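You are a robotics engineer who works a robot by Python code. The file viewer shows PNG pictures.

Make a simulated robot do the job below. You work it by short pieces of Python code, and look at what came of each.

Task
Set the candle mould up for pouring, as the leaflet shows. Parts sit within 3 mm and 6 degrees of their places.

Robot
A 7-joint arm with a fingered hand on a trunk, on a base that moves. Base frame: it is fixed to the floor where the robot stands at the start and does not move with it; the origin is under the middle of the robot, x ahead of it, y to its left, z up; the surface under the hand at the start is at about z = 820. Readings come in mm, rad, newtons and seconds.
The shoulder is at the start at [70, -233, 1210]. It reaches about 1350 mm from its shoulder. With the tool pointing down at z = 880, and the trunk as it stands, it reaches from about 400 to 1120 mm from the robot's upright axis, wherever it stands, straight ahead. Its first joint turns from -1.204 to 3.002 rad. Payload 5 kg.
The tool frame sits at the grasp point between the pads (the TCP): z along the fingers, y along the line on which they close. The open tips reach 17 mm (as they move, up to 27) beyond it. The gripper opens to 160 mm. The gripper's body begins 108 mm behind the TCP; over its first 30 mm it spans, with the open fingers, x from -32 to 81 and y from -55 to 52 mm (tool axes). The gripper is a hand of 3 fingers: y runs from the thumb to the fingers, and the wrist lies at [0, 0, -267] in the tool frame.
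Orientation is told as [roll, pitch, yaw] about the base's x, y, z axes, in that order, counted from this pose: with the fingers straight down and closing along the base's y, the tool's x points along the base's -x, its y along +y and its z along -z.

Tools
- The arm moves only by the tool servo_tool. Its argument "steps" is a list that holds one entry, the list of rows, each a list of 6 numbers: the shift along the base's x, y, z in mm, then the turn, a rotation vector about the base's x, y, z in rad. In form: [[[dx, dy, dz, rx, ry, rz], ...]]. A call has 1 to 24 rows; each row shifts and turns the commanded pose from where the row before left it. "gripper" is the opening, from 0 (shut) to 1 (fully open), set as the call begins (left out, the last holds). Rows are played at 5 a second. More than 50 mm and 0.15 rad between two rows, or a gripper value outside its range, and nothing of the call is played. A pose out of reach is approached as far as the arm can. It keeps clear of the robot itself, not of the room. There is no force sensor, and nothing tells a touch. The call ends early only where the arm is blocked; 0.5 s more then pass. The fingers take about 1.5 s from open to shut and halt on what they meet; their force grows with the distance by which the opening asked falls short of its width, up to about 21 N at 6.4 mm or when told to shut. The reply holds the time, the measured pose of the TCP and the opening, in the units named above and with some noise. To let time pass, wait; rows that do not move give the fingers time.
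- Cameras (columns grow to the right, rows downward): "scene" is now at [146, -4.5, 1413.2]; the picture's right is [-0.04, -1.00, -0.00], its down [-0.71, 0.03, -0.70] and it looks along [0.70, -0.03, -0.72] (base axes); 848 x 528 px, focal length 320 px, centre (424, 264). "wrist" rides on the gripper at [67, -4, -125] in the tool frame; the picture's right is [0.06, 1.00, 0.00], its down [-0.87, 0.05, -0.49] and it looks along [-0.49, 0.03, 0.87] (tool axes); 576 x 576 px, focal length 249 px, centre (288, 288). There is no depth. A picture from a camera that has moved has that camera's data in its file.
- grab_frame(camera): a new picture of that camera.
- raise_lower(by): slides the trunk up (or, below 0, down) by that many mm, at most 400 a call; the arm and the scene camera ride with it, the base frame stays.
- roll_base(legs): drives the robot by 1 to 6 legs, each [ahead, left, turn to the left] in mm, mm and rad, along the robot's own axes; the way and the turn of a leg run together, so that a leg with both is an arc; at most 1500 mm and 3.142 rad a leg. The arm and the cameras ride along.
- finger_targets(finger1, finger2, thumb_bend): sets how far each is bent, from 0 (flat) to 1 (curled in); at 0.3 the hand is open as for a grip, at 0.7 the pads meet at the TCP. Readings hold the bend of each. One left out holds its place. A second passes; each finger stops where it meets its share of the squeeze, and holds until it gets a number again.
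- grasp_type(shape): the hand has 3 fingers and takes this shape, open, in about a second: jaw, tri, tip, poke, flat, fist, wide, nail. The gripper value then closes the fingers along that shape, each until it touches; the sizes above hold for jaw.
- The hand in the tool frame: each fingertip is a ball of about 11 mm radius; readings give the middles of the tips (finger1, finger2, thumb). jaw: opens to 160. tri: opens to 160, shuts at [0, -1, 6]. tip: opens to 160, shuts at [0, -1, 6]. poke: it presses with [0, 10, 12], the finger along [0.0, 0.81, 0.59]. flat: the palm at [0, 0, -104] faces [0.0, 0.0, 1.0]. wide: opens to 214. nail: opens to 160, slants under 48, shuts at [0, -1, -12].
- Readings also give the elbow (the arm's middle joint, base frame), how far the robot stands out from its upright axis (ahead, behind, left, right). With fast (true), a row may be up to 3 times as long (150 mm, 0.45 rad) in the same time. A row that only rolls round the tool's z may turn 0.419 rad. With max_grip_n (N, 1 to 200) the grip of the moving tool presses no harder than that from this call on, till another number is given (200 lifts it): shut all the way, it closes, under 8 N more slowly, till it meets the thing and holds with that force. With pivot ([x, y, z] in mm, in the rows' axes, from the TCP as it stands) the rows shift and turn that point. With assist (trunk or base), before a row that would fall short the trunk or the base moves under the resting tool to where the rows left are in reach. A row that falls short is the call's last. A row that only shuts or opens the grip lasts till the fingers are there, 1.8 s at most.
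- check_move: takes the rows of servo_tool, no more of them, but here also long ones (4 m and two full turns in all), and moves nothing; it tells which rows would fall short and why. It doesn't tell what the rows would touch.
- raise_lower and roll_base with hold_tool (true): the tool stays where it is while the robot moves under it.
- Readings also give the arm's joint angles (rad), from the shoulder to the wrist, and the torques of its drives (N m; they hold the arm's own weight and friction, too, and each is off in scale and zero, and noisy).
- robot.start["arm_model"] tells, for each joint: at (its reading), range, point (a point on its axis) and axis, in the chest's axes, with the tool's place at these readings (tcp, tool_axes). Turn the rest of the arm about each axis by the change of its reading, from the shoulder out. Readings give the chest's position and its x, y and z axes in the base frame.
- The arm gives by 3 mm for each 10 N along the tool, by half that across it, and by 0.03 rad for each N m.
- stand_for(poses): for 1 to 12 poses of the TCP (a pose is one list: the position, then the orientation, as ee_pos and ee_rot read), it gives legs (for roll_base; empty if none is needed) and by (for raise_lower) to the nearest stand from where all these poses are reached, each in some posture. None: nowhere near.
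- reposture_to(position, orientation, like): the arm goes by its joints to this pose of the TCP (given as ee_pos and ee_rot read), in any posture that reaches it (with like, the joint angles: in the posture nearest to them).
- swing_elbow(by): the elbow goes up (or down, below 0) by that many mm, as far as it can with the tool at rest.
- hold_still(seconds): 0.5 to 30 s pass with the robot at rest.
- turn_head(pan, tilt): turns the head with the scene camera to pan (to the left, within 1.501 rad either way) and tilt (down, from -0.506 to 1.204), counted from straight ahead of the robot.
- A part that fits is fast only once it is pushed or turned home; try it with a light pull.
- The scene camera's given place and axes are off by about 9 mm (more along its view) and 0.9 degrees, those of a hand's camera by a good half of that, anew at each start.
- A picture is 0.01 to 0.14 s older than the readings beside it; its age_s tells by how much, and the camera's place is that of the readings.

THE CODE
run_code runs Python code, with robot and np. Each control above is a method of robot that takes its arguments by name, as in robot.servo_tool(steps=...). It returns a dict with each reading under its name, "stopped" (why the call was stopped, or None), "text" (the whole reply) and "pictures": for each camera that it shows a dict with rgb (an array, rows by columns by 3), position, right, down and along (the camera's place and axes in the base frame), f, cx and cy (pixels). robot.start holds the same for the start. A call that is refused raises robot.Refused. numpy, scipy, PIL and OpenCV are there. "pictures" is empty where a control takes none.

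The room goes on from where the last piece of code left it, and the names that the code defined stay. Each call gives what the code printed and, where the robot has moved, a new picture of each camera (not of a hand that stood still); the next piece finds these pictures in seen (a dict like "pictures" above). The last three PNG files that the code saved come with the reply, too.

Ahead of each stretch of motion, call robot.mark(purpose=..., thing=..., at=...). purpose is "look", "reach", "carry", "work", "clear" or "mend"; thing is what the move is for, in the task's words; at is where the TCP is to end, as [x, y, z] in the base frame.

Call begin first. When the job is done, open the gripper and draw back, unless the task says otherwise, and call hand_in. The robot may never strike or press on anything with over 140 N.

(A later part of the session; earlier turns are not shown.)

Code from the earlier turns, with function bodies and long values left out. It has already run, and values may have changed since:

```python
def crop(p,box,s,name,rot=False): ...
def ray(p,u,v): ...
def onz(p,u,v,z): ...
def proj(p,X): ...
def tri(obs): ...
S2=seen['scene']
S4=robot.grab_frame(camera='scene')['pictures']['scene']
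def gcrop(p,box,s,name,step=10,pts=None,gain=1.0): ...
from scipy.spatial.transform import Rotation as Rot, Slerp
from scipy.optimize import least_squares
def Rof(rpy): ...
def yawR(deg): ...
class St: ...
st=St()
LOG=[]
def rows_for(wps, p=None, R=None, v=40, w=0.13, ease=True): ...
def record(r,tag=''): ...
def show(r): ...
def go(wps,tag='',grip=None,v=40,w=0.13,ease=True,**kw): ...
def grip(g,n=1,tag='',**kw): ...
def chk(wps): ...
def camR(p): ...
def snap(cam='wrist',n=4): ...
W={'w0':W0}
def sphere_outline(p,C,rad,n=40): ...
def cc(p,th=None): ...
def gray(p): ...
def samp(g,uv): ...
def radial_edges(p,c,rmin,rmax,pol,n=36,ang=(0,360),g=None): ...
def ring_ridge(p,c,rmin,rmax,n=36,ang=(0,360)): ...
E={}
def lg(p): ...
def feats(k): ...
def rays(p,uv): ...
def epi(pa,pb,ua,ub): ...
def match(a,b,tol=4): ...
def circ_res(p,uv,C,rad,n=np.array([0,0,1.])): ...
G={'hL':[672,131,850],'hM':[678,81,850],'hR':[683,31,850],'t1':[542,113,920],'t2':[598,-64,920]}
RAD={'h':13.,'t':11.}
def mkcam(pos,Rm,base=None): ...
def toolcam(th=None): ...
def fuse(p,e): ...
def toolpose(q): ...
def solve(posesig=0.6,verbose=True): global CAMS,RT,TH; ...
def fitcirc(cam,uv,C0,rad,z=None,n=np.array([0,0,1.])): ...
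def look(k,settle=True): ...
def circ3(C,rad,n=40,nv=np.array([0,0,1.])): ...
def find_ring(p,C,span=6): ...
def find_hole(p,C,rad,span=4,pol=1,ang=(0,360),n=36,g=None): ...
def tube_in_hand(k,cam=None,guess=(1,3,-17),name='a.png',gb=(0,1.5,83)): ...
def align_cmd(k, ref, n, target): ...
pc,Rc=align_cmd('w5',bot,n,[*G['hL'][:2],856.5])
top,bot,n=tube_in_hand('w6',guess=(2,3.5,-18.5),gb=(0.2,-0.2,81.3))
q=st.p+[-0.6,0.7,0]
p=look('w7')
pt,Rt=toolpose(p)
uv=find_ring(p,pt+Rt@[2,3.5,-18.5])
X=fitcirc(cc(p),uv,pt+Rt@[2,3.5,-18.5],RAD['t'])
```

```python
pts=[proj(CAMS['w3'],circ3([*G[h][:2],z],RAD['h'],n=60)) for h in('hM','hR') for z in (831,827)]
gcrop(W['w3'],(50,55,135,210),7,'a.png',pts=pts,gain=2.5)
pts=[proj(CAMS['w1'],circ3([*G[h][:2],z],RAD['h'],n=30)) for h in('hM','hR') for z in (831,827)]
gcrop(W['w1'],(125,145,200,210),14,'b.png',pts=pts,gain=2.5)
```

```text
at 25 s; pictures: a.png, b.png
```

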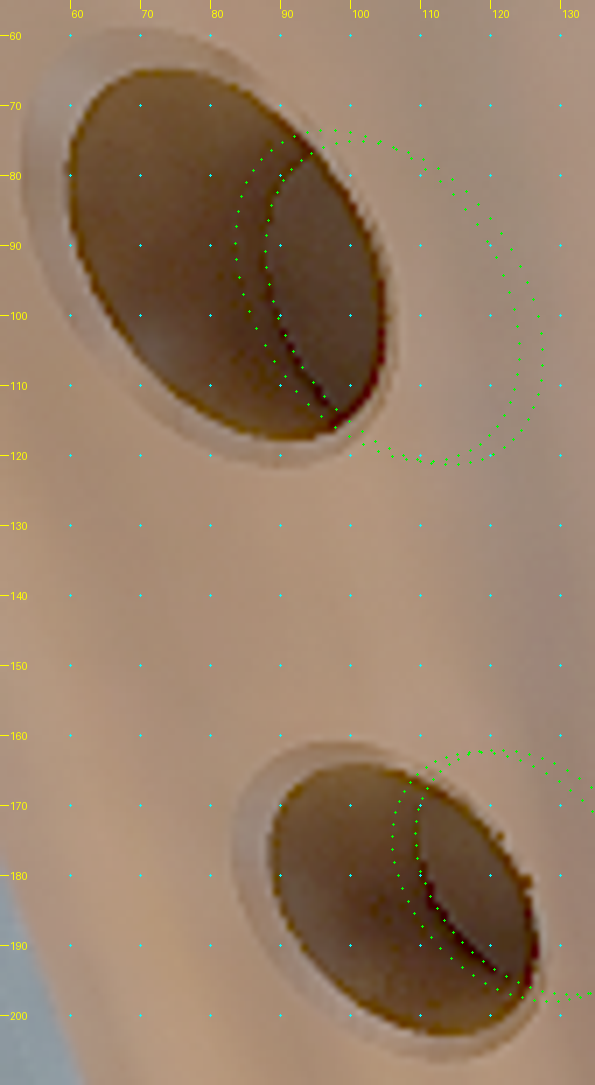

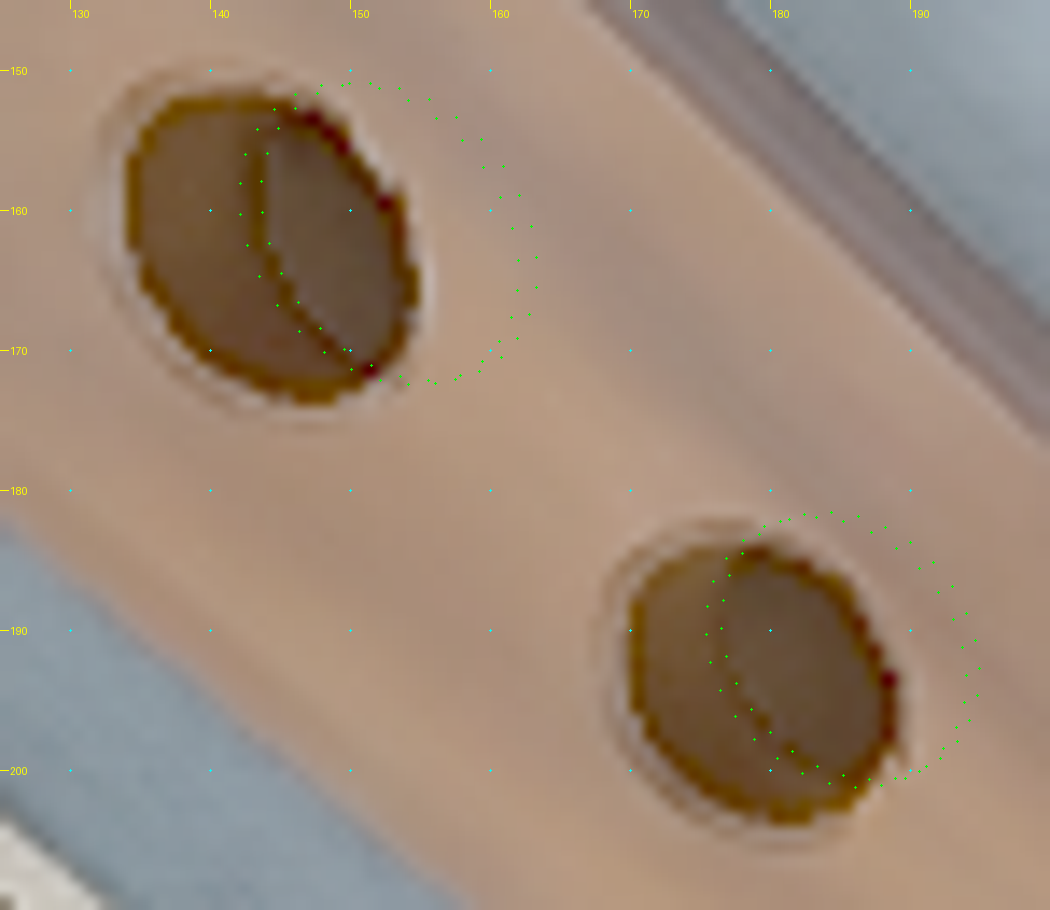

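```python
r=go([(st.p+[0,0,-3.2],None)],'seat1')
robot.mark(purpose="clear",thing="first mould tube",at=[669,133,955])
r=grip(0.28,n=1)
OFF=np.array([-1.8,1.6,1.2])
r=go([(st.p+[0,0,45],None)],'up1',v=30,ease=False)
robot.mark(purpose="reach",thing="second mould tube",at=[592,-61,906])
t2=G['t2'];tg=np.array([t2[0]+2.5,t2[1]+0.3,0])-OFF*[1,1,0]
r=go([((640,95,972),None),((600,10,972),None),((tg[0],tg[1],950),yawR(96))],'in2',v=42)
p=look('w8')
uv=find_ring(p,G['t2']);X=fitcirc(cc(p),uv,G['t2'],RAD['t'],z=923);pt,Rt=toolpose(p);print(X,Rt.T@(X[:3]-pt))
```

```text
t 25.3 pos [669.7, 133.7, 911.7] rot [0.04, 0.021, 1.671] w 14.3 stopped None | cmd [671.19 132.09 907.19] err [-1.49  1.61  4.51]
   q [2.121, 0.031, -2.142, 1.803, -0.942, 0.454, 0.068] tq [45.89, 4.11, 10.32, -6.74, 0.17, 0.3, -0.73] tips [[15.0, 17.4, 5.5], [-15.0, 15.2, 5.8], [0.3, -19.1, 4.2]] elbow [559.5, -216.4, 1486.5] chest z 1209.9
t 26.5 pos [669.0, 132.3, 908.7] rot [0.041, 0.021, 1.671] w 45.7 stopped None | cmd [671.19 132.09 907.19] err [-2.19  0.21  1.51]
   q [2.119, 0.031, -2.142, 1.805, -0.941, 0.452, 0.07] tq [48.83, 6.42, 11.63, -7.8, -0.05, 0.53, -0.66] tips [[14.1, 32.8, 6.5], [-15.0, 32.3, 6.0], [-0.1, -33.5, 3.9]] elbow [561.3, -220.4, 1484.3] chest z 1209.7
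t 27.4 pos [670.8, 132.4, 953.8] rot [0.038, 0.02, 1.673] w 46.0 stopped None | cmd [671.19 132.09 952.19] err [-0.39  0.31  1.61]
   q [2.176, 0.045, -2.117, 1.803, -0.962, 0.515, 0.059] tq [47.48, 6.81, 12.08, -8.46, -0.08, 0.59, -0.62] tips [[14.1, 32.8, 6.5], [-15.0, 33.2, 5.7], [-0.1, -33.5, 3.9]] elbow [545.6, -223.3, 1511.2] chest z 1208.8
t 29.2 pos [592.2, -61.3, 949.2] rot [0.003, -0.002, 1.672] w 46.0 stopped None | cmd [593.85 -62.45 950.  ] err [-1.65  1.15 -0.8 ]
   q [2.262, 0.391, -2.197, 2.21, -0.946, 0.326, 0.047] tq [42.8, -3.8, 11.12, -6.62, -0.03, 0.42, -0.63] tips [[14.1, 32.8, 6.5], [-15.0, 33.2, 5.7], [-0.1, -33.5, 3.9]] elbow [492.2, -418.3, 1534.1] chest z 1210.5
w8 tool [591.49 -61.24 949.48] rpy [ 0.13  0.02 95.75] err [-2.37  1.21 -0.52] w 46.0
[589.68 -61.65 923.    10.75] [ 0.22  1.78 26.48]
at 30 s; pictures: scene, wrist
```

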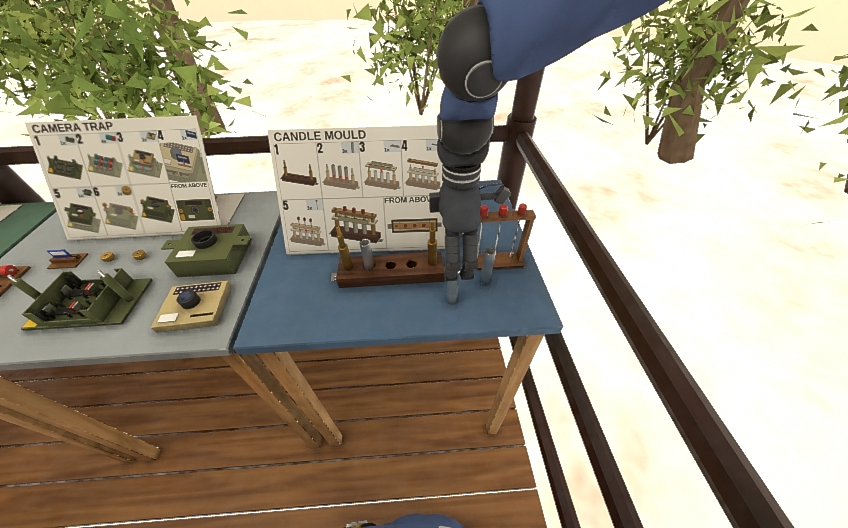

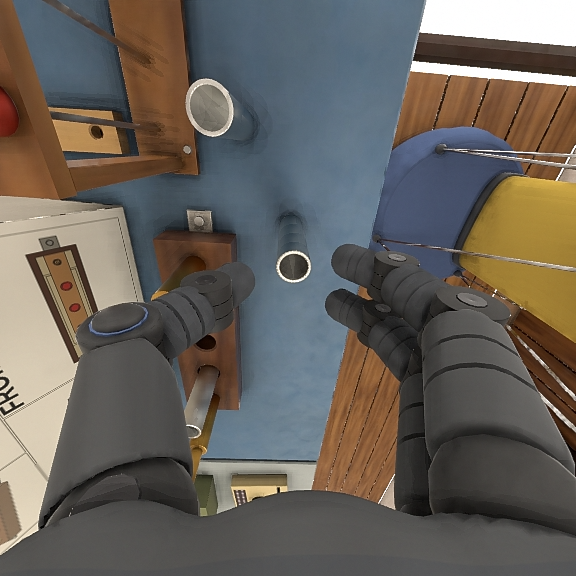

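```python
E['w8','t2']=uv
uv3=ring_ridge(p,(209.5,107),15,36);X3=fitcirc(cc(p),uv3,[648,-148,923],RAD['t'],z=923);print('t3',X3);G['t3']=X3[:3]
d=Rt.T@(X[:3]-pt);dxy=Rt@np.array([d[0]-1.0,d[1]-2.7,0])
q=st.p+dxy*[1,1,0]
r=go([([q[0],q[1],935],None),([q[0],q[1],906],None)],'down2',v=25)
r=grip(0.0,max_grip_n=14)
robot.mark(purpose="carry",thing="second mould tube",at=[673,83,911])
hM=G['hM']
r=go([([q[0],q[1]+1,935],None),((602,-20,958),None),((630,50,960),None),((hM[0]+3.0,hM[1]-1.5,948),None)],'carry2',v=35)
p=look('w9')
top,bot,n=tube_in_hand('w9',guess=(2,3.5,-18.5),gb=(0.2,-0.2,81.3))
for h in('hR',):
    uv=find_hole(p,G[h],RAD['h'],span=3);E['w9',h]=uv;print(h,fitcirc(cc(p),uv,G[h],RAD['h'],z=G[h][2])[:3]-G[h])
print('need',G['hM']-bot)
```

```text
t3 [ 645.91 -142.3   923.     10.85]
t 30.6 pos [593.0, -62.3, 907.0] rot [0.003, 0.0, 1.67] w 46.0 stopped None | cmd [594.69 -61.59 906.  ] err [-1.69 -0.71  1.  ]
   q [2.203, 0.375, -2.229, 2.204, -0.927, 0.255, 0.044] tq [44.11, -3.14, 11.82, -4.88, 0.14, 0.35, -0.7] tips [[14.1, 32.8, 6.5], [-15.0, 33.2, 5.7], [-0.1, -33.5, 3.9]] elbow [514.1, -412.3, 1504.5] chest z 1210.3
t 32.6 pos [593.6, -62.2, 906.2] rot [0.003, 0.0, 1.672] w 13.9 stopped None | cmd [594.69 -61.59 906.  ] err [-1.09 -0.61  0.2 ]
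   q [2.203, 0.375, -2.229, 2.203, -0.925, 0.255, 0.044] tq [44.14, -3.16, 11.21, -4.79, -0.03, 0.38, -0.54] tips [[14.4, 13.2, 6.0], [-14.7, 17.5, 6.9], [0.1, -17.0, 4.3]] elbow [513.1, -410.0, 1504.8] chest z 1210.3
t 34.5 pos [671.4, 80.5, 947.7] rot [0.004, 0.002, 1.671] w 13.9 stopped None | cmd [673.78  80.55 948.  ] err [-2.38 -0.05 -0.3 ]
   q [2.185, 0.141, -2.142, 1.897, -0.942, 0.435, 0.045] tq [47.99, 4.14, 12.37, -8.52, 0.11, 0.42, -0.66] tips [[14.4, 13.2, 6.0], [-14.7, 17.5, 6.9], [0.1, -17.0, 4.3]] elbow [539.9, -280.0, 1515.8] chest z 1209.3
w9 tool [671.41  81.65 948.2 ] rpy [ 0.1   0.03 95.79] err [-2.37  1.1   0.2 ] w 13.9
top [668.27  82.95 966.06] bot [669.54  80.96 866.08] n [-1.27  2.   99.97] tool [ -1.61   3.03 -17.85] [ 0.46  1.79 82.12] res 0.13320237318964917
hR [0.16 0.15 0.  ]
need [  1.24   1.09 -16.01]
at 35 s; pictures: scene, wrist, a.png
```

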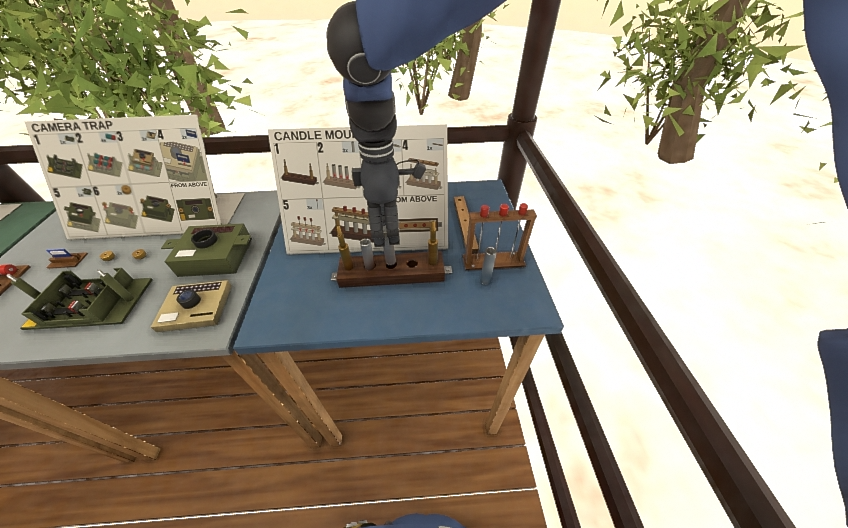

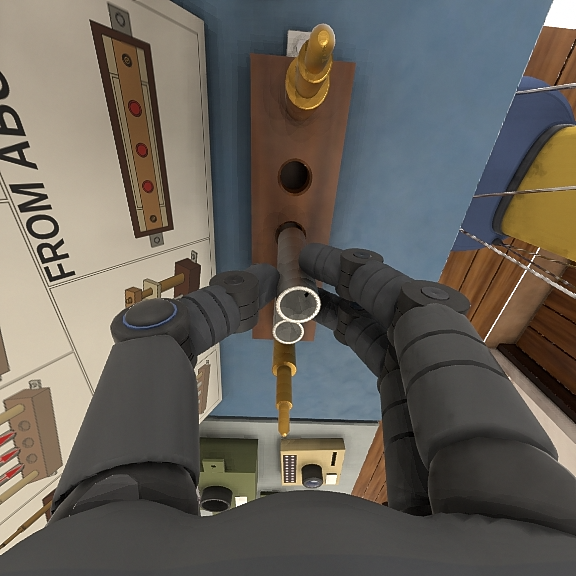

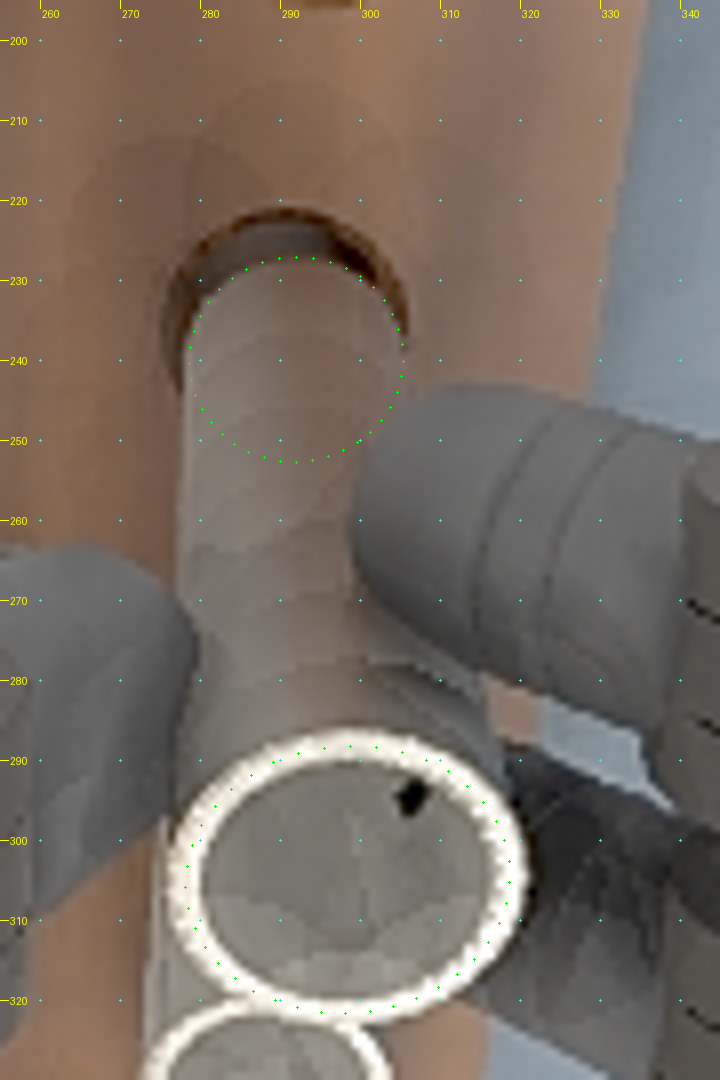

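```python
pc,Rc=align_cmd('w9',bot,n,[*G['hM'][:2],857])
r=go([(pc,Rc),(pc+[0,0,-29.5],None)],'ins2',v=7)
p=look('w10')
pt,Rt=toolpose(p);uv=find_ring(p,pt+Rt@[-1.6,3,-17.85]);X=fitcirc(cc(p),uv,pt+Rt@[2,3.5,-18.5],RAD['t']);print(X,Rt.T@(X-pt))
uv=find_ring(p,[*G['hL'][:2],928],span=4);print('tube1',fitcirc(cc(p),uv,[*G['hL'][:2],928],RAD['t']))
gcrop(p,(240,200,360,390),5,'a.png',pts=uv,gain=1.6)
```

```text
t 36.7 pos [673.5, 80.7, 911.3] rot [0.011, -0.018, 1.672] w 13.4 stopped None | cmd [676.06  79.99 909.38] err [-2.56  0.71  1.92]
   q [2.133, 0.143, -2.164, 1.892, -0.911, 0.386, 0.042] tq [46.49, 3.26, 11.37, -7.23, 0.43, 0.34, -0.65] tips [[14.7, 13.1, 5.7], [-14.7, 17.5, 6.9], [0.1, -17.0, 4.3]] elbow [556.6, -282.7, 1489.3] chest z 1209.4
w10 tool [673.55  81.7  911.39] rpy [ 0.66 -1.03 95.81] err [-2.52  1.7   2.01] w 13.4
[670.55  82.67 929.44] [ -1.6    3.1  -17.99]
tube1 [665.73 130.9  929.4 ]
at 37 s; pictures: scene, wrist, a.png
```

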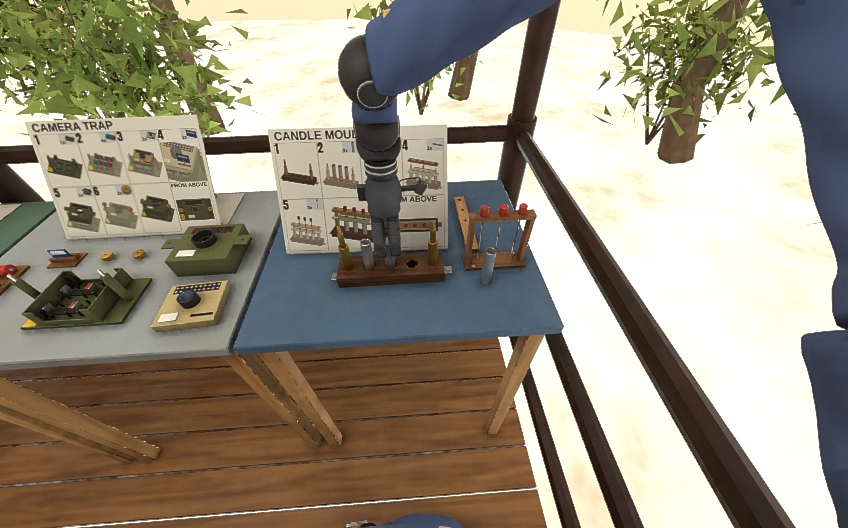

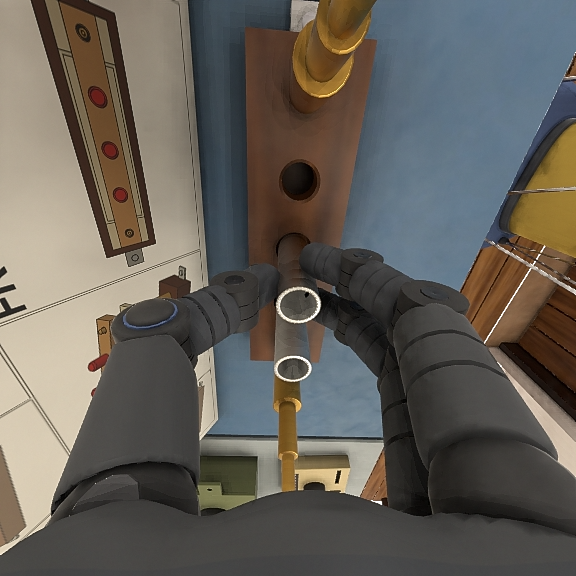

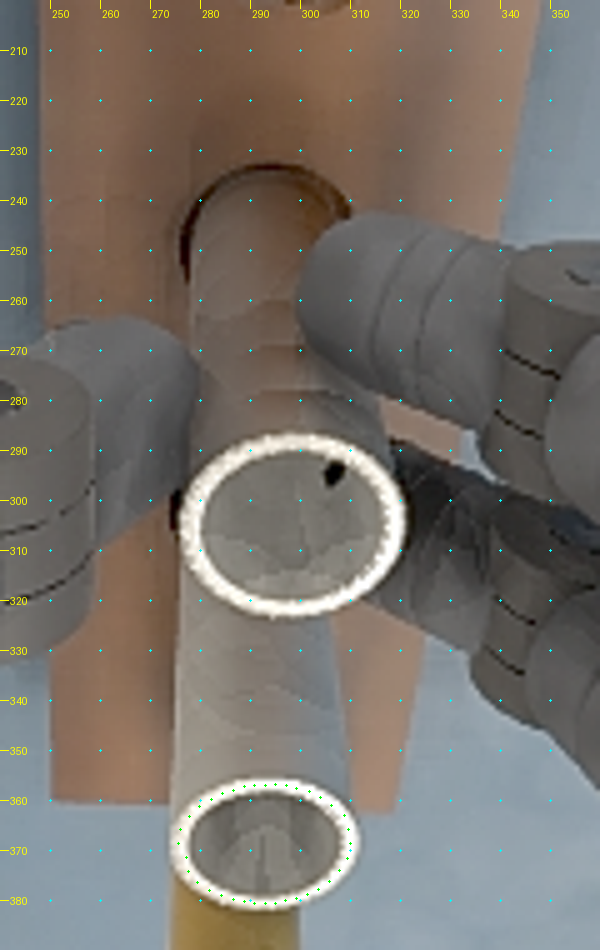

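```python
gcrop(W['w8'],(0,0,260,260),4,'a.png',step=20,gain=1.4)
gcrop(S2,(50,280,230,420),7,'b.png')
# scene camera correction from known points
def scam_fit(obs):
    def f(th): return np.r_[np.concatenate([proj(cc(p,th),X)-uv for p,X,uv in obs]),th[:3]/0.015*0.3,th[3:]/9*0.3]
    s=least_squares(f,np.zeros(6));print(np.degrees(s.x[:3]),s.x[3:],s.fun.round(1));return s.x
obs=[(S4,[536.04,112.27,923],(366.6,290)),(S4,[589.6,-61.5,923],(455.3,270.2)),(S4,[645.9,-142.3,923],(491.2,251)),
(S4,G['hL']+[0,0,1],(370.5,266.2)),(S4,G['hM']+[0,0,1],(391.7,265.2)),(S4,G['hR']+[0,0,1],(412.3,263.8))]
THS=scam_fit(obs)
```

```text
[-0.3  -0.93 -0.22] [8.69 3.76 4.36] [ 0.2  0.  -0.1 -0.1  0.1  0.1 -0.1  0.1 -0.3 -0.1  0.1  0.  -0.1 -0.3 -0.1  0.3  0.1  0.1]
at 37 s; pictures: a.png, b.png
```

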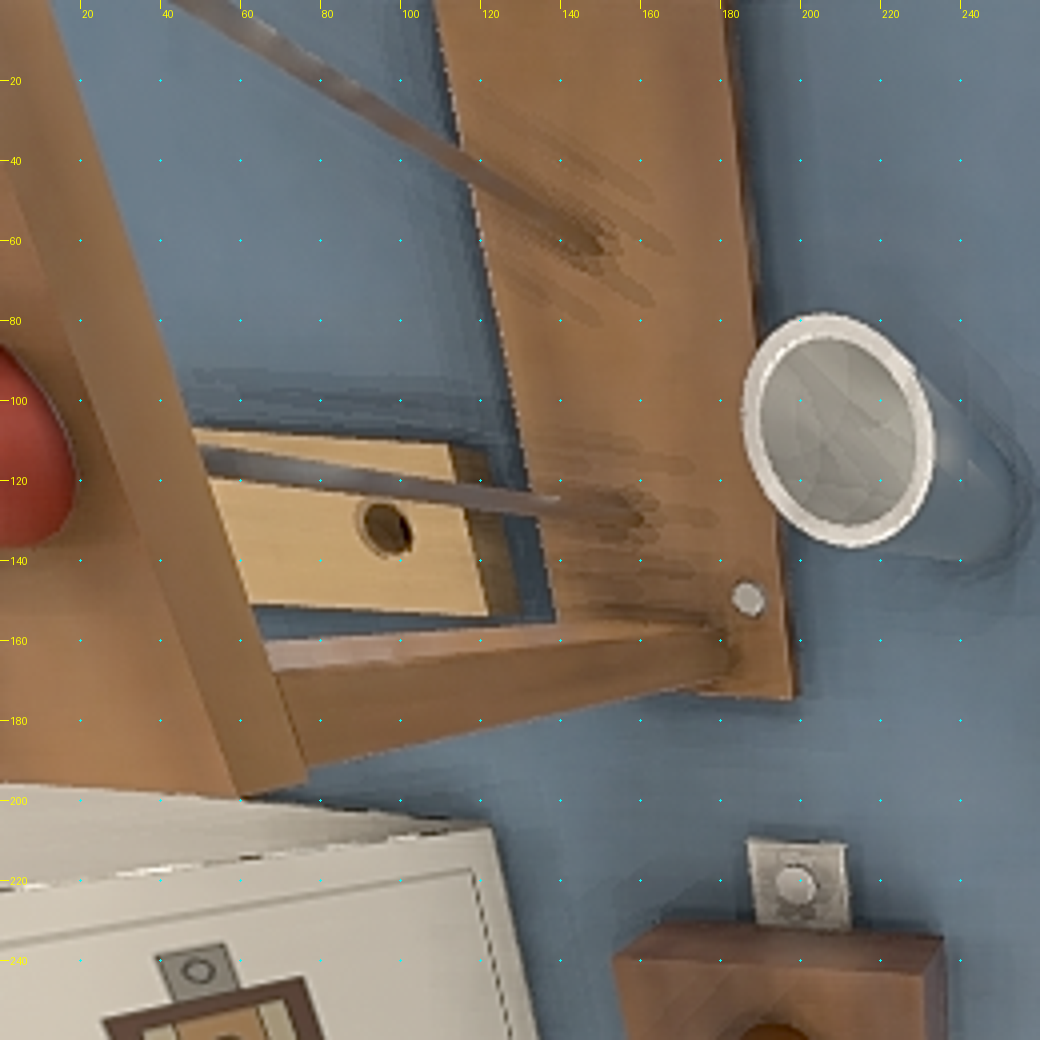

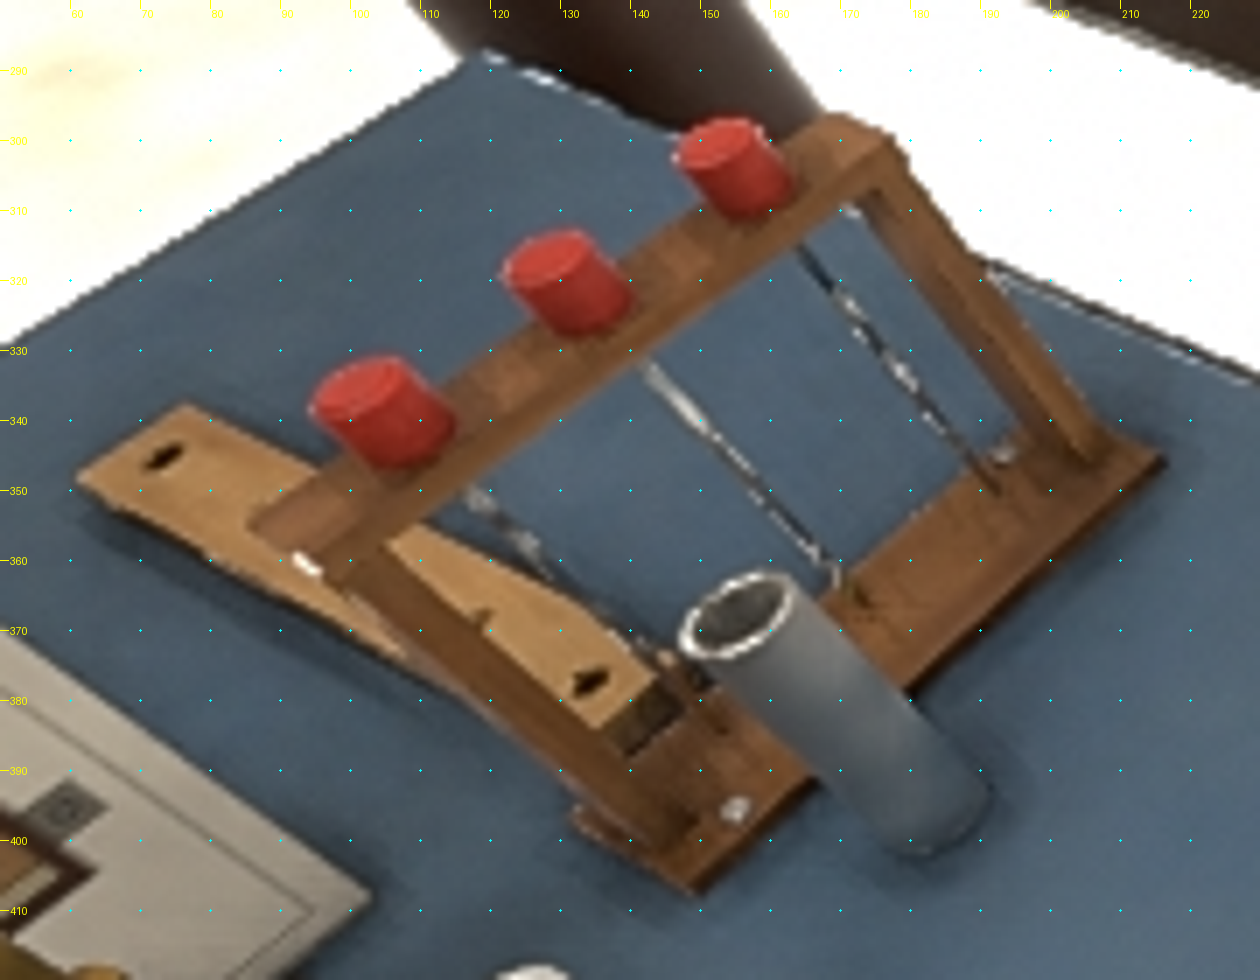

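```python
s4=cc(S4,THS);s2=cc(S2,THS);w8=cc(W['w8']);w0=CAMS['w0']
print('rack top near-left',tri([(s4,469.5,218.3),(w8,59.5,199.3),(w0,13,265.5)]))
print('rack screw',tri([(s4,473.5,266),(w8,187,149.5),(w0,74.2,231.3)]))
print('bar hole near',tri([(w8,96,132),(w0,85.3,267.6),(s2,134.3,377.5)]))
print('leaflet BR',tri([(w8,122.5,207),(s4,448.3,248.5)]))
for n_,uv in dict(k1=(485.3,207),k2=(504.5,206.3),k3=(524,205.6)).items():
    print(n_,[onz(s4,*uv,z) for z in (980,990)])
print('rack right',onz(s4,536.5,214.5,963))
print('bar far hole',onz(s4,460,200,835),onz(s4,462.6,210,835),onz(s4,465.5,220.7,835))
print('leaf TR',onz(s4,447.5,125.5,1084),'leaf TL',onz(s4,268.5,130,1084))
```

```text
rack top near-left (array([693.81, -97.13, 971.88]), [array([1.1, 0.9]), array([-0.3,  6.3]), array([0.2, 1.1])])
rack screw (array([ 689.1 , -117.08,  829.85]), [array([-0.1, -0. ]), array([ 0.5, -0.2]), array([-0. ,  0.2])])
bar hole near (array([ 760.64, -118.63,  833.61]), [array([1.3, 0.5]), array([0.2, 0.1]), array([-0. , -0.5])])
leaflet BR (array([754.61, -57.75, 826.68]), [array([ 0., -0.]), array([-0., -0.])])
k1 [array([ 726.72, -131.39,  980.  ]), array([ 713.11, -128.53,  990.  ])]
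k2 [array([ 729.41, -174.  ,  980.  ]), array([ 715.73, -170.14,  990.  ])]
k3 [array([ 732.1, -217.4,  980. ]), array([ 718.36, -212.53,  990.  ])]
rack right [ 722.36 -246.84  963.  ]
bar far hole [ 959.19 -100.34  835.  ] [ 909.28 -104.87  835.  ] [ 859.64 -109.71  835.  ]
leaf TR [ 904.58  -49.72 1084.  ] leaf TL [ 882.81  368.59 1084.  ]
at 37 s; pictures: none, as the robot has not moved
```

```python
robot.mark(purpose="clear",thing="second mould tube",at=[673,82,960])
r=grip(0.28,n=1)
robot.mark(purpose="reach",thing="third mould tube",at=[646,-145,906])
t3=G['t3'];Ry=yawR(4);tg=t3-Ry@[0,2.7,0]-np.array([-2,0.8,0])
r=go([(st.p+[0,0,45],None),((662,60,1000),yawR(85)),((645,-20,1015),yawR(55)),((644,-110,1008),yawR(20)),((tg[0],tg[1],985),Ry),((tg[0],tg[1],952),Ry)],'in3',v=42,w=0.14)
p=look('w11')
uv=find_ring(p,G['t3']);X=fitcirc(cc(p),uv,G['t3'],RAD['t'],z=923);pt,Rt=toolpose(p);print(X,Rt.T@(X[:3]-pt))
```

```text
t 38.4 pos [674.5, 81.4, 911.8] rot [0.01, -0.018, 1.672] w 44.5 stopped None | cmd [676.06  79.99 909.38] err [-1.56  1.41  2.42]
   q [2.133, 0.143, -2.164, 1.894, -0.911, 0.384, 0.042] tq [48.66, 3.79, 12.38, -7.78, 0.15, 0.52, -0.72] tips [[15.7, 32.7, 5.4], [-14.7, 33.6, 5.8], [-0.6, -34.3, 4.4]] elbow [555.2, -282.1, 1491.3] chest z 1209.3
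t 41.9 pos [645.3, -144.7, 952.1] rot [0.004, 0.003, 0.07] w 44.7 stopped None | cmd [ 648.1  -145.79  952.  ] err [-2.8   1.09  0.1 ]
   q [2.187, 0.571, -2.152, 2.122, -1.119, 0.321, 1.403] tq [43.8, -8.26, 13.82, -6.33, 0.01, 0.42, -0.64] tips [[15.7, 32.7, 5.4], [-14.7, 33.6, 5.8], [-0.6, -34.3, 4.4]] elbow [480.0, -507.1, 1477.6] chest z 1207.9
w11 tool [ 646.13 -144.72  951.82] rpy [0.2  0.1  4.21] err [-1.97  1.08 -0.18] w 44.7
[ 644.81 -143.15  923.     10.81] [ 1.16  1.56 28.83]
at 42 s; pictures: scene, wrist
```

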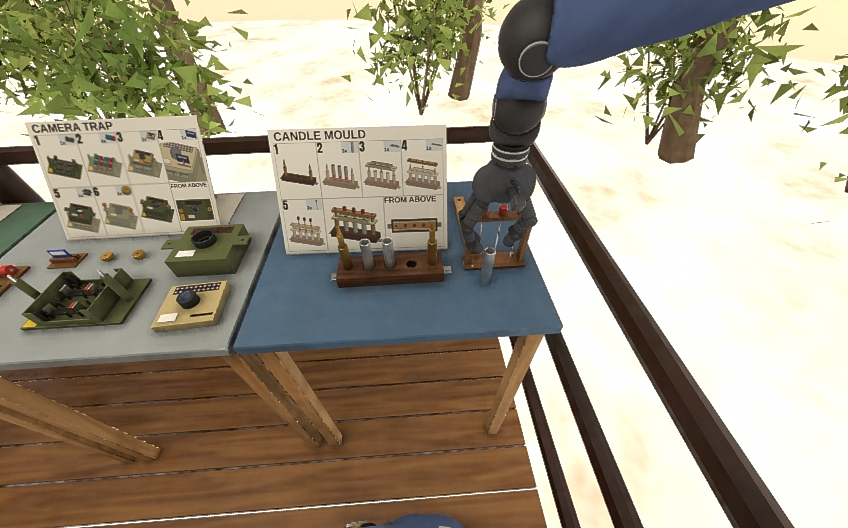

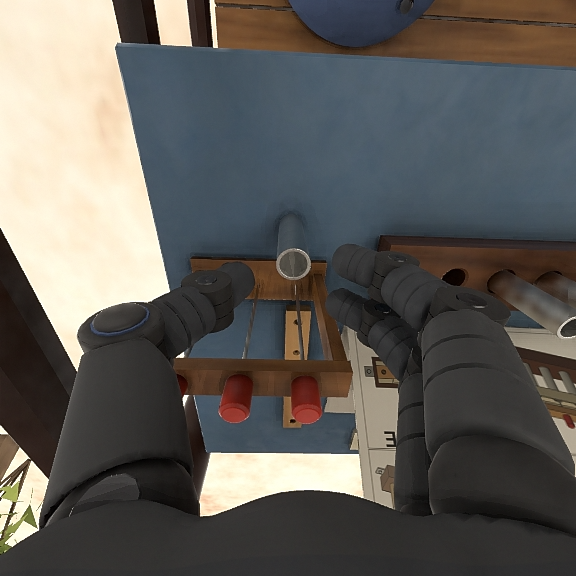

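```python
E['w11','t3']=uv
gcrop(p,(270,370,400,480),9,'a.png',gain=1.2)
c=cc(p)
for q in [(349,448),(353,432),(357,450),(325,412),(355,412),(204,452),(358,453)]: print(q,onz(c,*q,826),onz(c,*q,840))
```

```text
(349, 448) [1042.24   16.9   826.  ] [1016.54    7.29  840.  ]
(353, 432) [992.03  11.64 826.  ] [969.09   2.32 840.  ]
(357, 450) [1047.35   33.46  826.  ] [1021.36   22.94  840.  ]
(325, 412) [942.05 -48.19 826.  ] [921.87 -54.21 840.  ]
(355, 412) [936.91   0.89 826.  ] [917.01  -7.84 840.  ]
(204, 452) [1082.1  -248.72  826.  ] [1054.2  -243.69  840.  ]
(358, 453) [1057.22   38.01  826.  ] [1030.69   27.24  840.  ]
at 42 s; pictures: a.png
```

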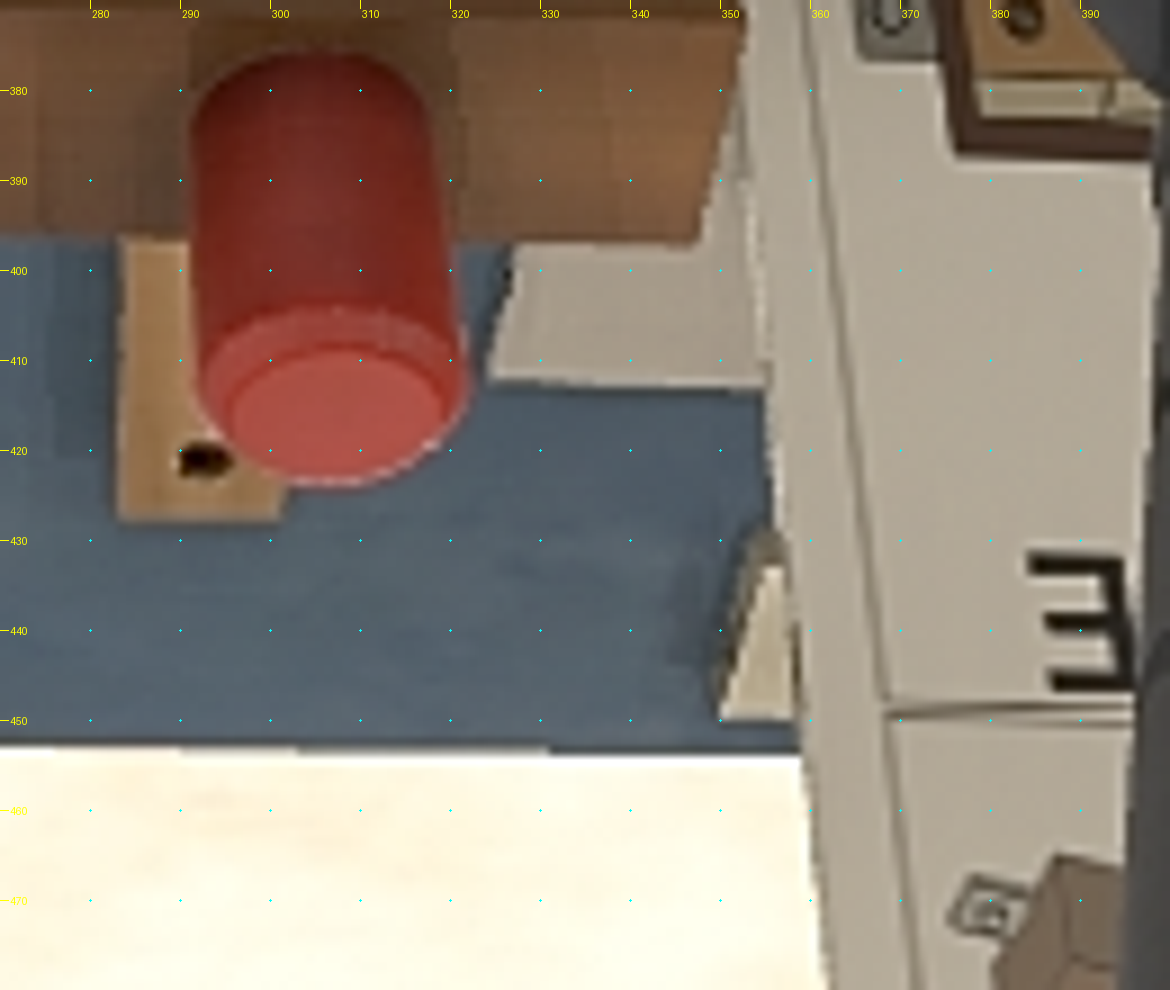

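```python
d=Rt.T@(X[:3]-pt);dxy=Rt@np.array([d[0]-0.3,d[1]-2.7,0])
q=st.p+dxy*[1,1,0]
r=go([([q[0],q[1],935],None),([q[0],q[1],906],None)],'down3',v=25)
r=grip(0.0,max_grip_n=14)
robot.mark(purpose="carry",thing="third mould tube",at=[677,33,911])
hR=G['hR']
r=go([([q[0]-2,q[1]+1,945],None),((638,-125,995),yawR(15)),((630,-60,1005),yawR(45)),((634,5,1002),yawR(80)),((668,30,985),yawR(96)),((hR[0]+4.0,hR[1]-1.0,948),None)],'carry3',v=38,w=0.14)
p=look('w12')
top,bot,n=tube_in_hand('w12',guess=(0,3.3,-18.2),gb=(0.2,0.8,81.8))
print('need',G['hR']-bot)
```

```text
t 43.6 pos [645.1, -146.8, 905.3] rot [0.004, 0.001, 0.073] w 44.7 stopped None | cmd [ 647.33 -146.99  906.  ] err [-2.23  0.19 -0.7 ]
   q [2.124, 0.562, -2.18, 2.124, -1.086, 0.244, 1.407] tq [45.15, -7.7, 13.51, -4.1, 0.08, 0.38, -0.64] tips [[15.7, 32.7, 5.4], [-14.7, 33.6, 5.8], [-0.6, -34.3, 4.4]] elbow [500.2, -509.0, 1447.7] chest z 1208.3
t 45.5 pos [645.2, -146.7, 905.2] rot [0.004, 0.001, 0.073] w 13.9 stopped None | cmd [ 647.33 -146.99  906.  ] err [-2.13  0.29 -0.8 ]
   q [2.124, 0.564, -2.18, 2.124, -1.086, 0.243, 1.407] tq [45.23, -8.02, 13.58, -4.37, 0.1, 0.45, -0.57] tips [[16.0, 17.1, 6.2], [-15.8, 17.6, 5.6], [0.4, -17.7, 3.7]] elbow [500.2, -509.0, 1447.7] chest z 1208.3
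t 49.0 pos [675.7, 32.9, 951.1] rot [0.003, -0.002, 1.673] w 13.0 stopped None | cmd [678.63  31.19 948.  ] err [-2.93  1.71  3.1 ]
   q [2.183, 0.225, -2.154, 1.939, -0.967, 0.408, -0.009] tq [47.9, 2.13, 12.3, -8.29, 0.19, 0.59, -0.7] tips [[14.5, 16.0, 6.0], [-15.0, 16.5, 6.4], [0.4, -17.7, 3.7]] elbow [535.3, -329.9, 1510.5] chest z 1212.1
w12 tool [675.84  32.92 949.61] rpy [-0.03 -0.07 95.87] err [-2.79  1.73  1.61] w 13.0
top [670.77  32.34 968.09] bot [675.36  32.27 868.19] n [-4.59  0.08 99.89] tool [  0.04   5.09 -18.49] [ 0.7   0.59 81.41] res 0.11196604151040244
need [ -0.73  -0.08 -17.48]
at 49 s; pictures: scene, wrist, a.png
```

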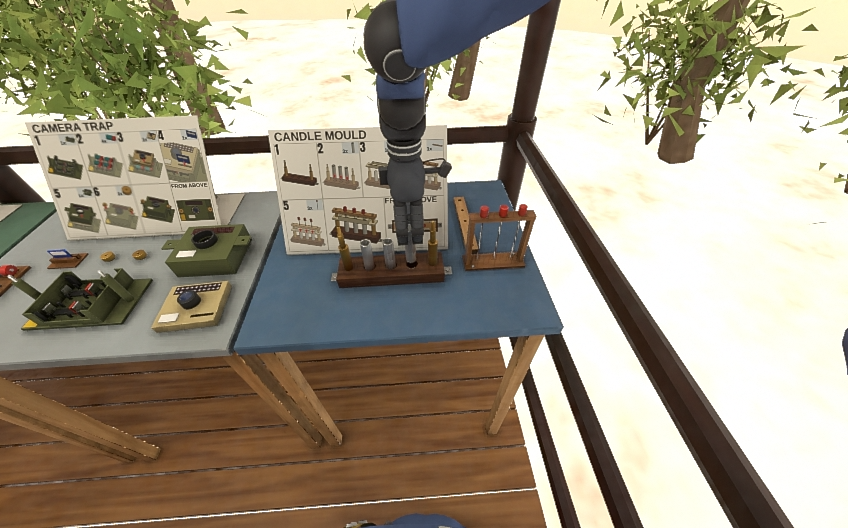

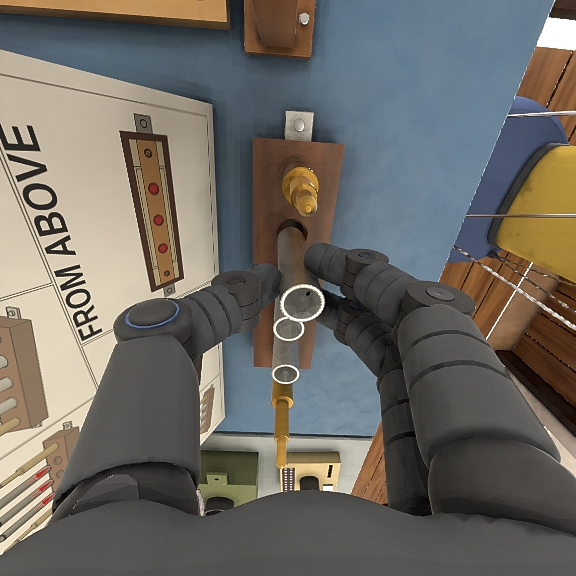

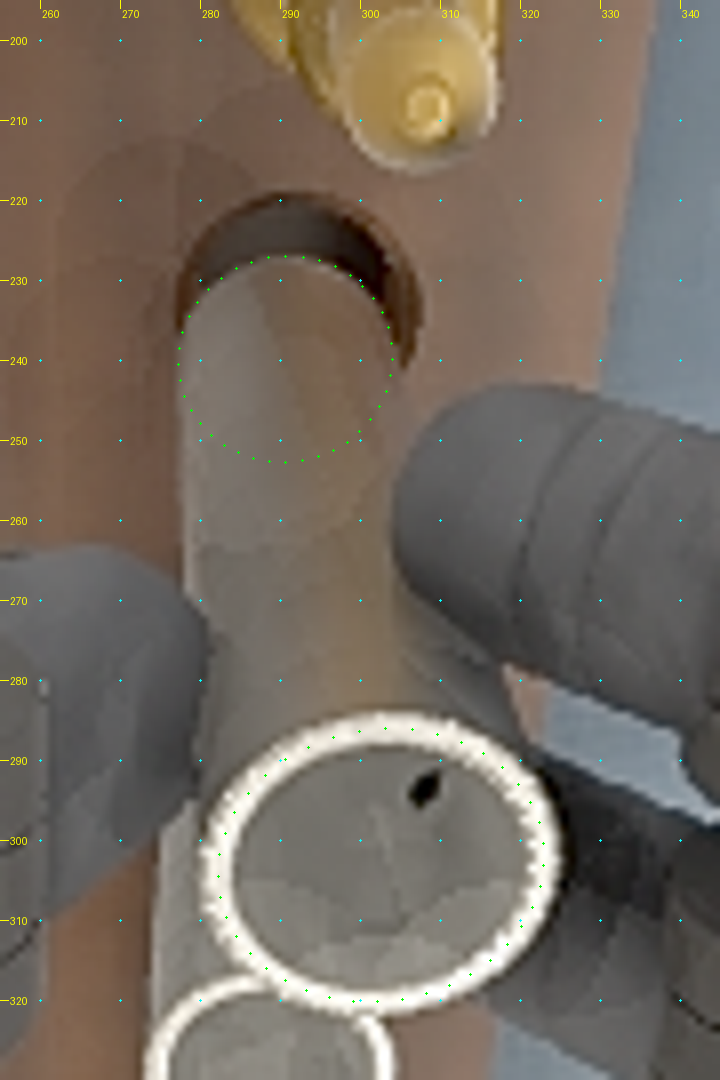

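```python
pc,Rc=align_cmd('w12',bot,n,[G['hR'][0]-0.3,G['hR'][1],857])
r=go([(pc,Rc),(pc+[0,0,-29],None)],'ins3',v=7)
p=look('w13')
pt,Rt=toolpose(p);uv=find_ring(p,pt+Rt@[0,5,-18.5]);X=fitcirc(cc(p),uv,pt+Rt@[2,3.5,-18.5],RAD['t']);print(X,Rt.T@(X-pt))
for h in('hL','hM'):
    uv=find_ring(p,[*G[h][:2],929.4],span=4);print(h,fitcirc(cc(p),uv,[*G[h][:2],928],RAD['t']))
s=cc(snap('scene',1),THS)
print('rail',[onz(s,480,133,z) for z in (900,950,1000)])
```

```text
t 51.2 pos [679.4, 31.8, 910.3] rot [0.042, -0.006, 1.671] w 13.5 stopped None | cmd [681.34  31.05 907.7 ] err [-1.94  0.75  2.6 ]
   q [2.129, 0.211, -2.183, 1.906, -0.944, 0.405, -0.03] tq [47.23, 1.24, 11.79, -6.86, 0.16, 0.32, -0.7] tips [[14.5, 16.0, 6.0], [-15.0, 16.5, 6.4], [0.4, -17.7, 3.7]] elbow [550.9, -320.5, 1489.6] chest z 1210.2
w13 tool [679.94  32.82 909.96] rpy [ 2.4  -0.37 95.78] err [-1.4   1.77  2.26] w 13.5
[675.75  32.91 928.7 ] [ -0.63   4.94 -18.55]
hL [666.07 130.39 928.48]
hM [670.96  80.68 928.97]
rail [array([1273.77, -187.69,  900.  ]), array([1162.59, -170.32,  950.  ]), array([1051.4 , -152.96, 1000.  ])]
at 52 s; pictures: scene, wrist
```

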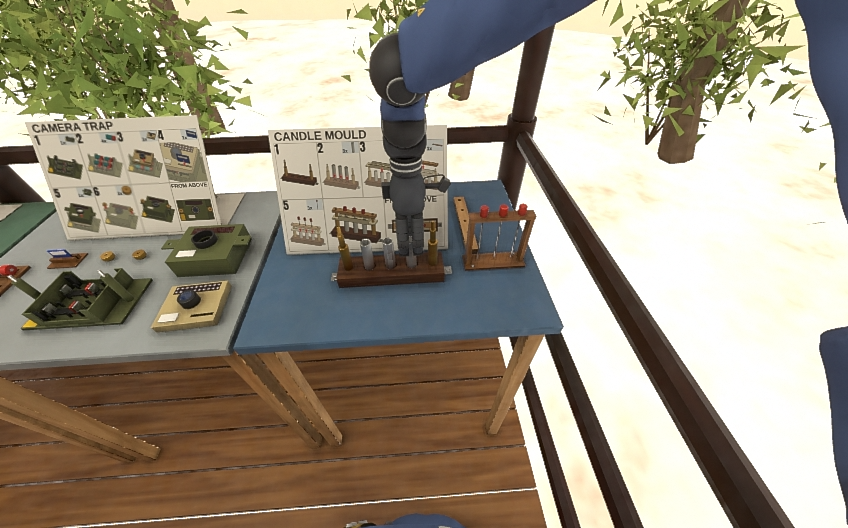

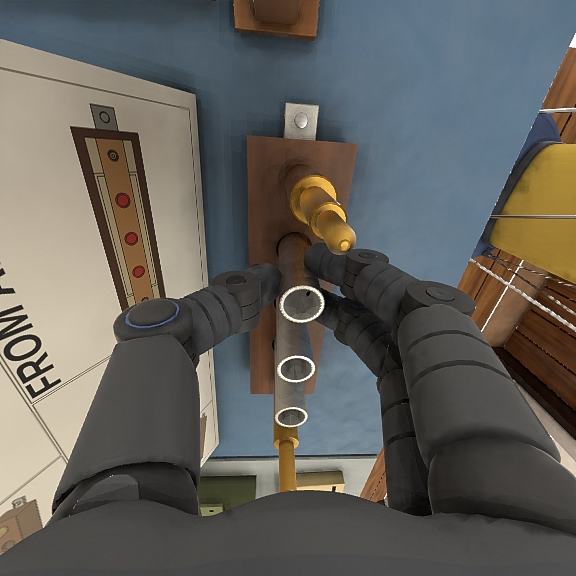

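```python
Y=yawR(93)
chk([((679,33,1010),Y),((780,80,1140),Y),((900,130,1150),Y),((1005,130,1140),Y),((1005,130,1000),Y),((1005,130,835),Y)])
print(robot.stand_for(poses=[[1005,130,1140,0,0,1.62],[1005,130,835,0,0,1.62],[671,82,930,0,0,1.67],[860,-110,835,0,0,0.1],[712,-170,1150,0,0,1.6]])['text'])
print(LOG[-1]['r'])
print(tri([(cc(S4,THS),480,133),(cc(W['w0']),300,432)]))
```

```text
would fall short: row 4, 5 (row 4: joint 3 at its end (1 is at the shoulder); short by 37.0 mm and 0.0 rad; another posture of the arm reaches the last pose; with assist the robot looks for a place from which the rows are in reach)
fingertips at the last pose, as now bent (base frame): [[988.0, 115.0, 830.0], [986.0, 145.0, 830.0], [1020.0, 132.0, 832.0]]
legs: [[150.0, 75.0, 0.0]]
by: 0.0
{'stopped': None, 'time': 51.7, 'ee_pos': [679.5, 31.8, 910.3], 'ee_rot': [0.042, -0.006, 1.671], 'width': 13.5, 'shape': 'jaw', 'bend': [0.67, 0.67, 0.67], 'fingertips': [[14.5, 16.0, 6.0], [-15.0, 16.5, 6.4], [0.4, -17.7, 3.7]], 'joint angles': [2.129, 0.211, -2.183, 1.906, -0.944, 0.405, -0.03], 'joint torques': [47.4, 0.93, 11.41, -7.08, 0.37, 0.29, -0.63], 'elbow': [550.9, -320.5, 1489.6], 'trunk travel left (down, up)': [-600.0, 340.0], 'robot x, y, heading': [-2.8, 4.7, -0.0], 'stands out': [756.0, 280.0, 280.0, 409.0], 'chest position': [5.3, -2.1, 1210.1], 'chest axes': [[1.0, 0.0, -0.0044], [0.0, 1.0, 0.0022], [0.0044, -0.0022, 1.0]], 'head pan, tilt': [0.002, 0.801]}
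(array([-444.81,  128.34, 1763.15]), [array([16.7, 43.3]), array([10.9, 26.6])])
at 52 s; pictures: scene, wrist
```

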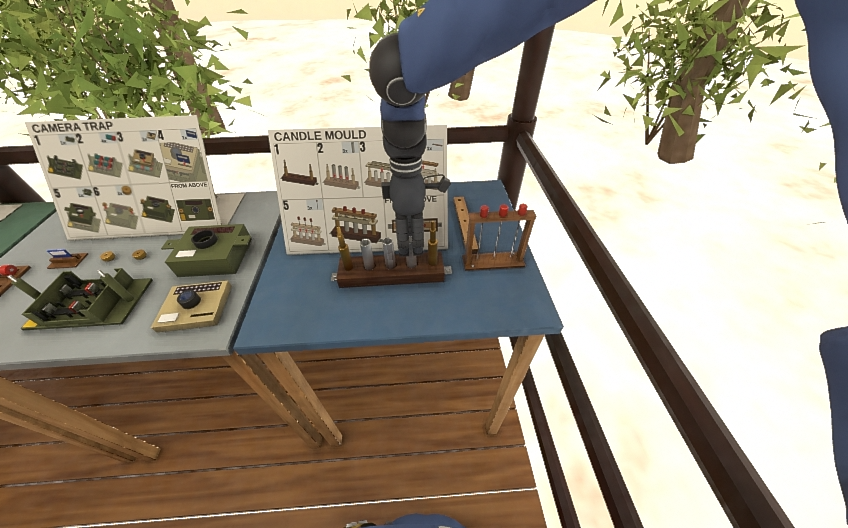

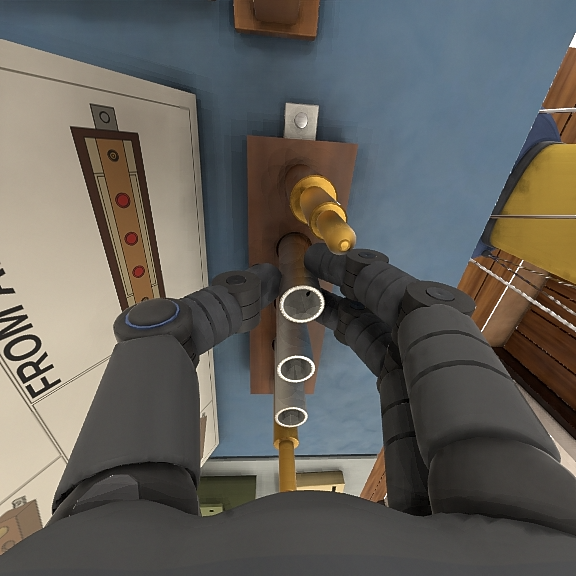

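```python
robot.mark(purpose="clear",thing="third mould tube",at=[679,33,1010])
r=grip(0.28,n=1)
r=go([(st.p+[0,0,50],None),((681,35,1020),yawR(95))],'up3',v=40)
p=look('w14')
robot.mark(purpose="reach",thing="pouring trough",at=[1005,130,835])
r=go([((700,50,1140),yawR(93))],'up3b',v=45,grip=0.45)
p=look('w15')
gcrop(W['w14'],(200,150,400,480),4,'a.png',gain=1.3)
```

```text
t 52.9 pos [679.6, 32.4, 908.9] rot [0.042, -0.006, 1.671] w 45.0 stopped None | cmd [681.34  31.05 907.7 ] err [-1.74  1.35  1.2 ]
   q [2.128, 0.211, -2.183, 1.908, -0.942, 0.401, -0.03] tq [48.83, 0.75, 12.21, -6.76, 0.09, 0.51, -0.74] tips [[14.9, 32.9, 6.4], [-15.0, 34.0, 6.4], [0.2, -33.5, 3.7]] elbow [553.3, -319.1, 1484.5] chest z 1210.1
t 54.2 pos [679.3, 35.4, 1019.4] rot [0.002, -0.001, 1.654] w 45.3 stopped None | cmd [ 681.   35. 1020.] err [-1.7  0.4 -0.6]
   q [2.271, 0.23, -2.124, 1.913, -0.998, 0.522, -0.014] tq [46.69, 1.67, 11.56, -9.57, -0.05, 0.54, -0.69] tips [[14.9, 32.9, 6.4], [-15.0, 34.0, 6.4], [0.2, -33.5, 3.7]] elbow [507.7, -331.2, 1552.2] chest z 1210.4
w14 tool [ 679.1    36.53 1018.94] rpy [ 0.15 -0.1  94.79] err [-1.9   1.53 -1.06] w 45.3
t 55.9 pos [698.9, 51.7, 1141.3] rot [-0.003, -0.002, 1.626] w 71.1 stopped None | cmd [ 700.   50. 1140.] err [-1.1  1.7  1.3]
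   q [2.398, 0.204, -2.091, 1.784, -1.077, 0.716, -0.08] tq [43.19, 3.4, 10.47, -11.84, 0.01, 0.55, -0.75] tips [[15.0, 46.4, 6.2], [-15.0, 46.3, 5.4], [-0.3, -46.8, 4.1]] elbow [459.8, -316.2, 1609.1] chest z 1210.8
w15 tool [ 698.55   51.91 1140.59] rpy [-0.17 -0.1  93.25] err [-1.45  1.91  0.59] w 71.1
at 56 s; pictures: scene, wrist, a.png
```

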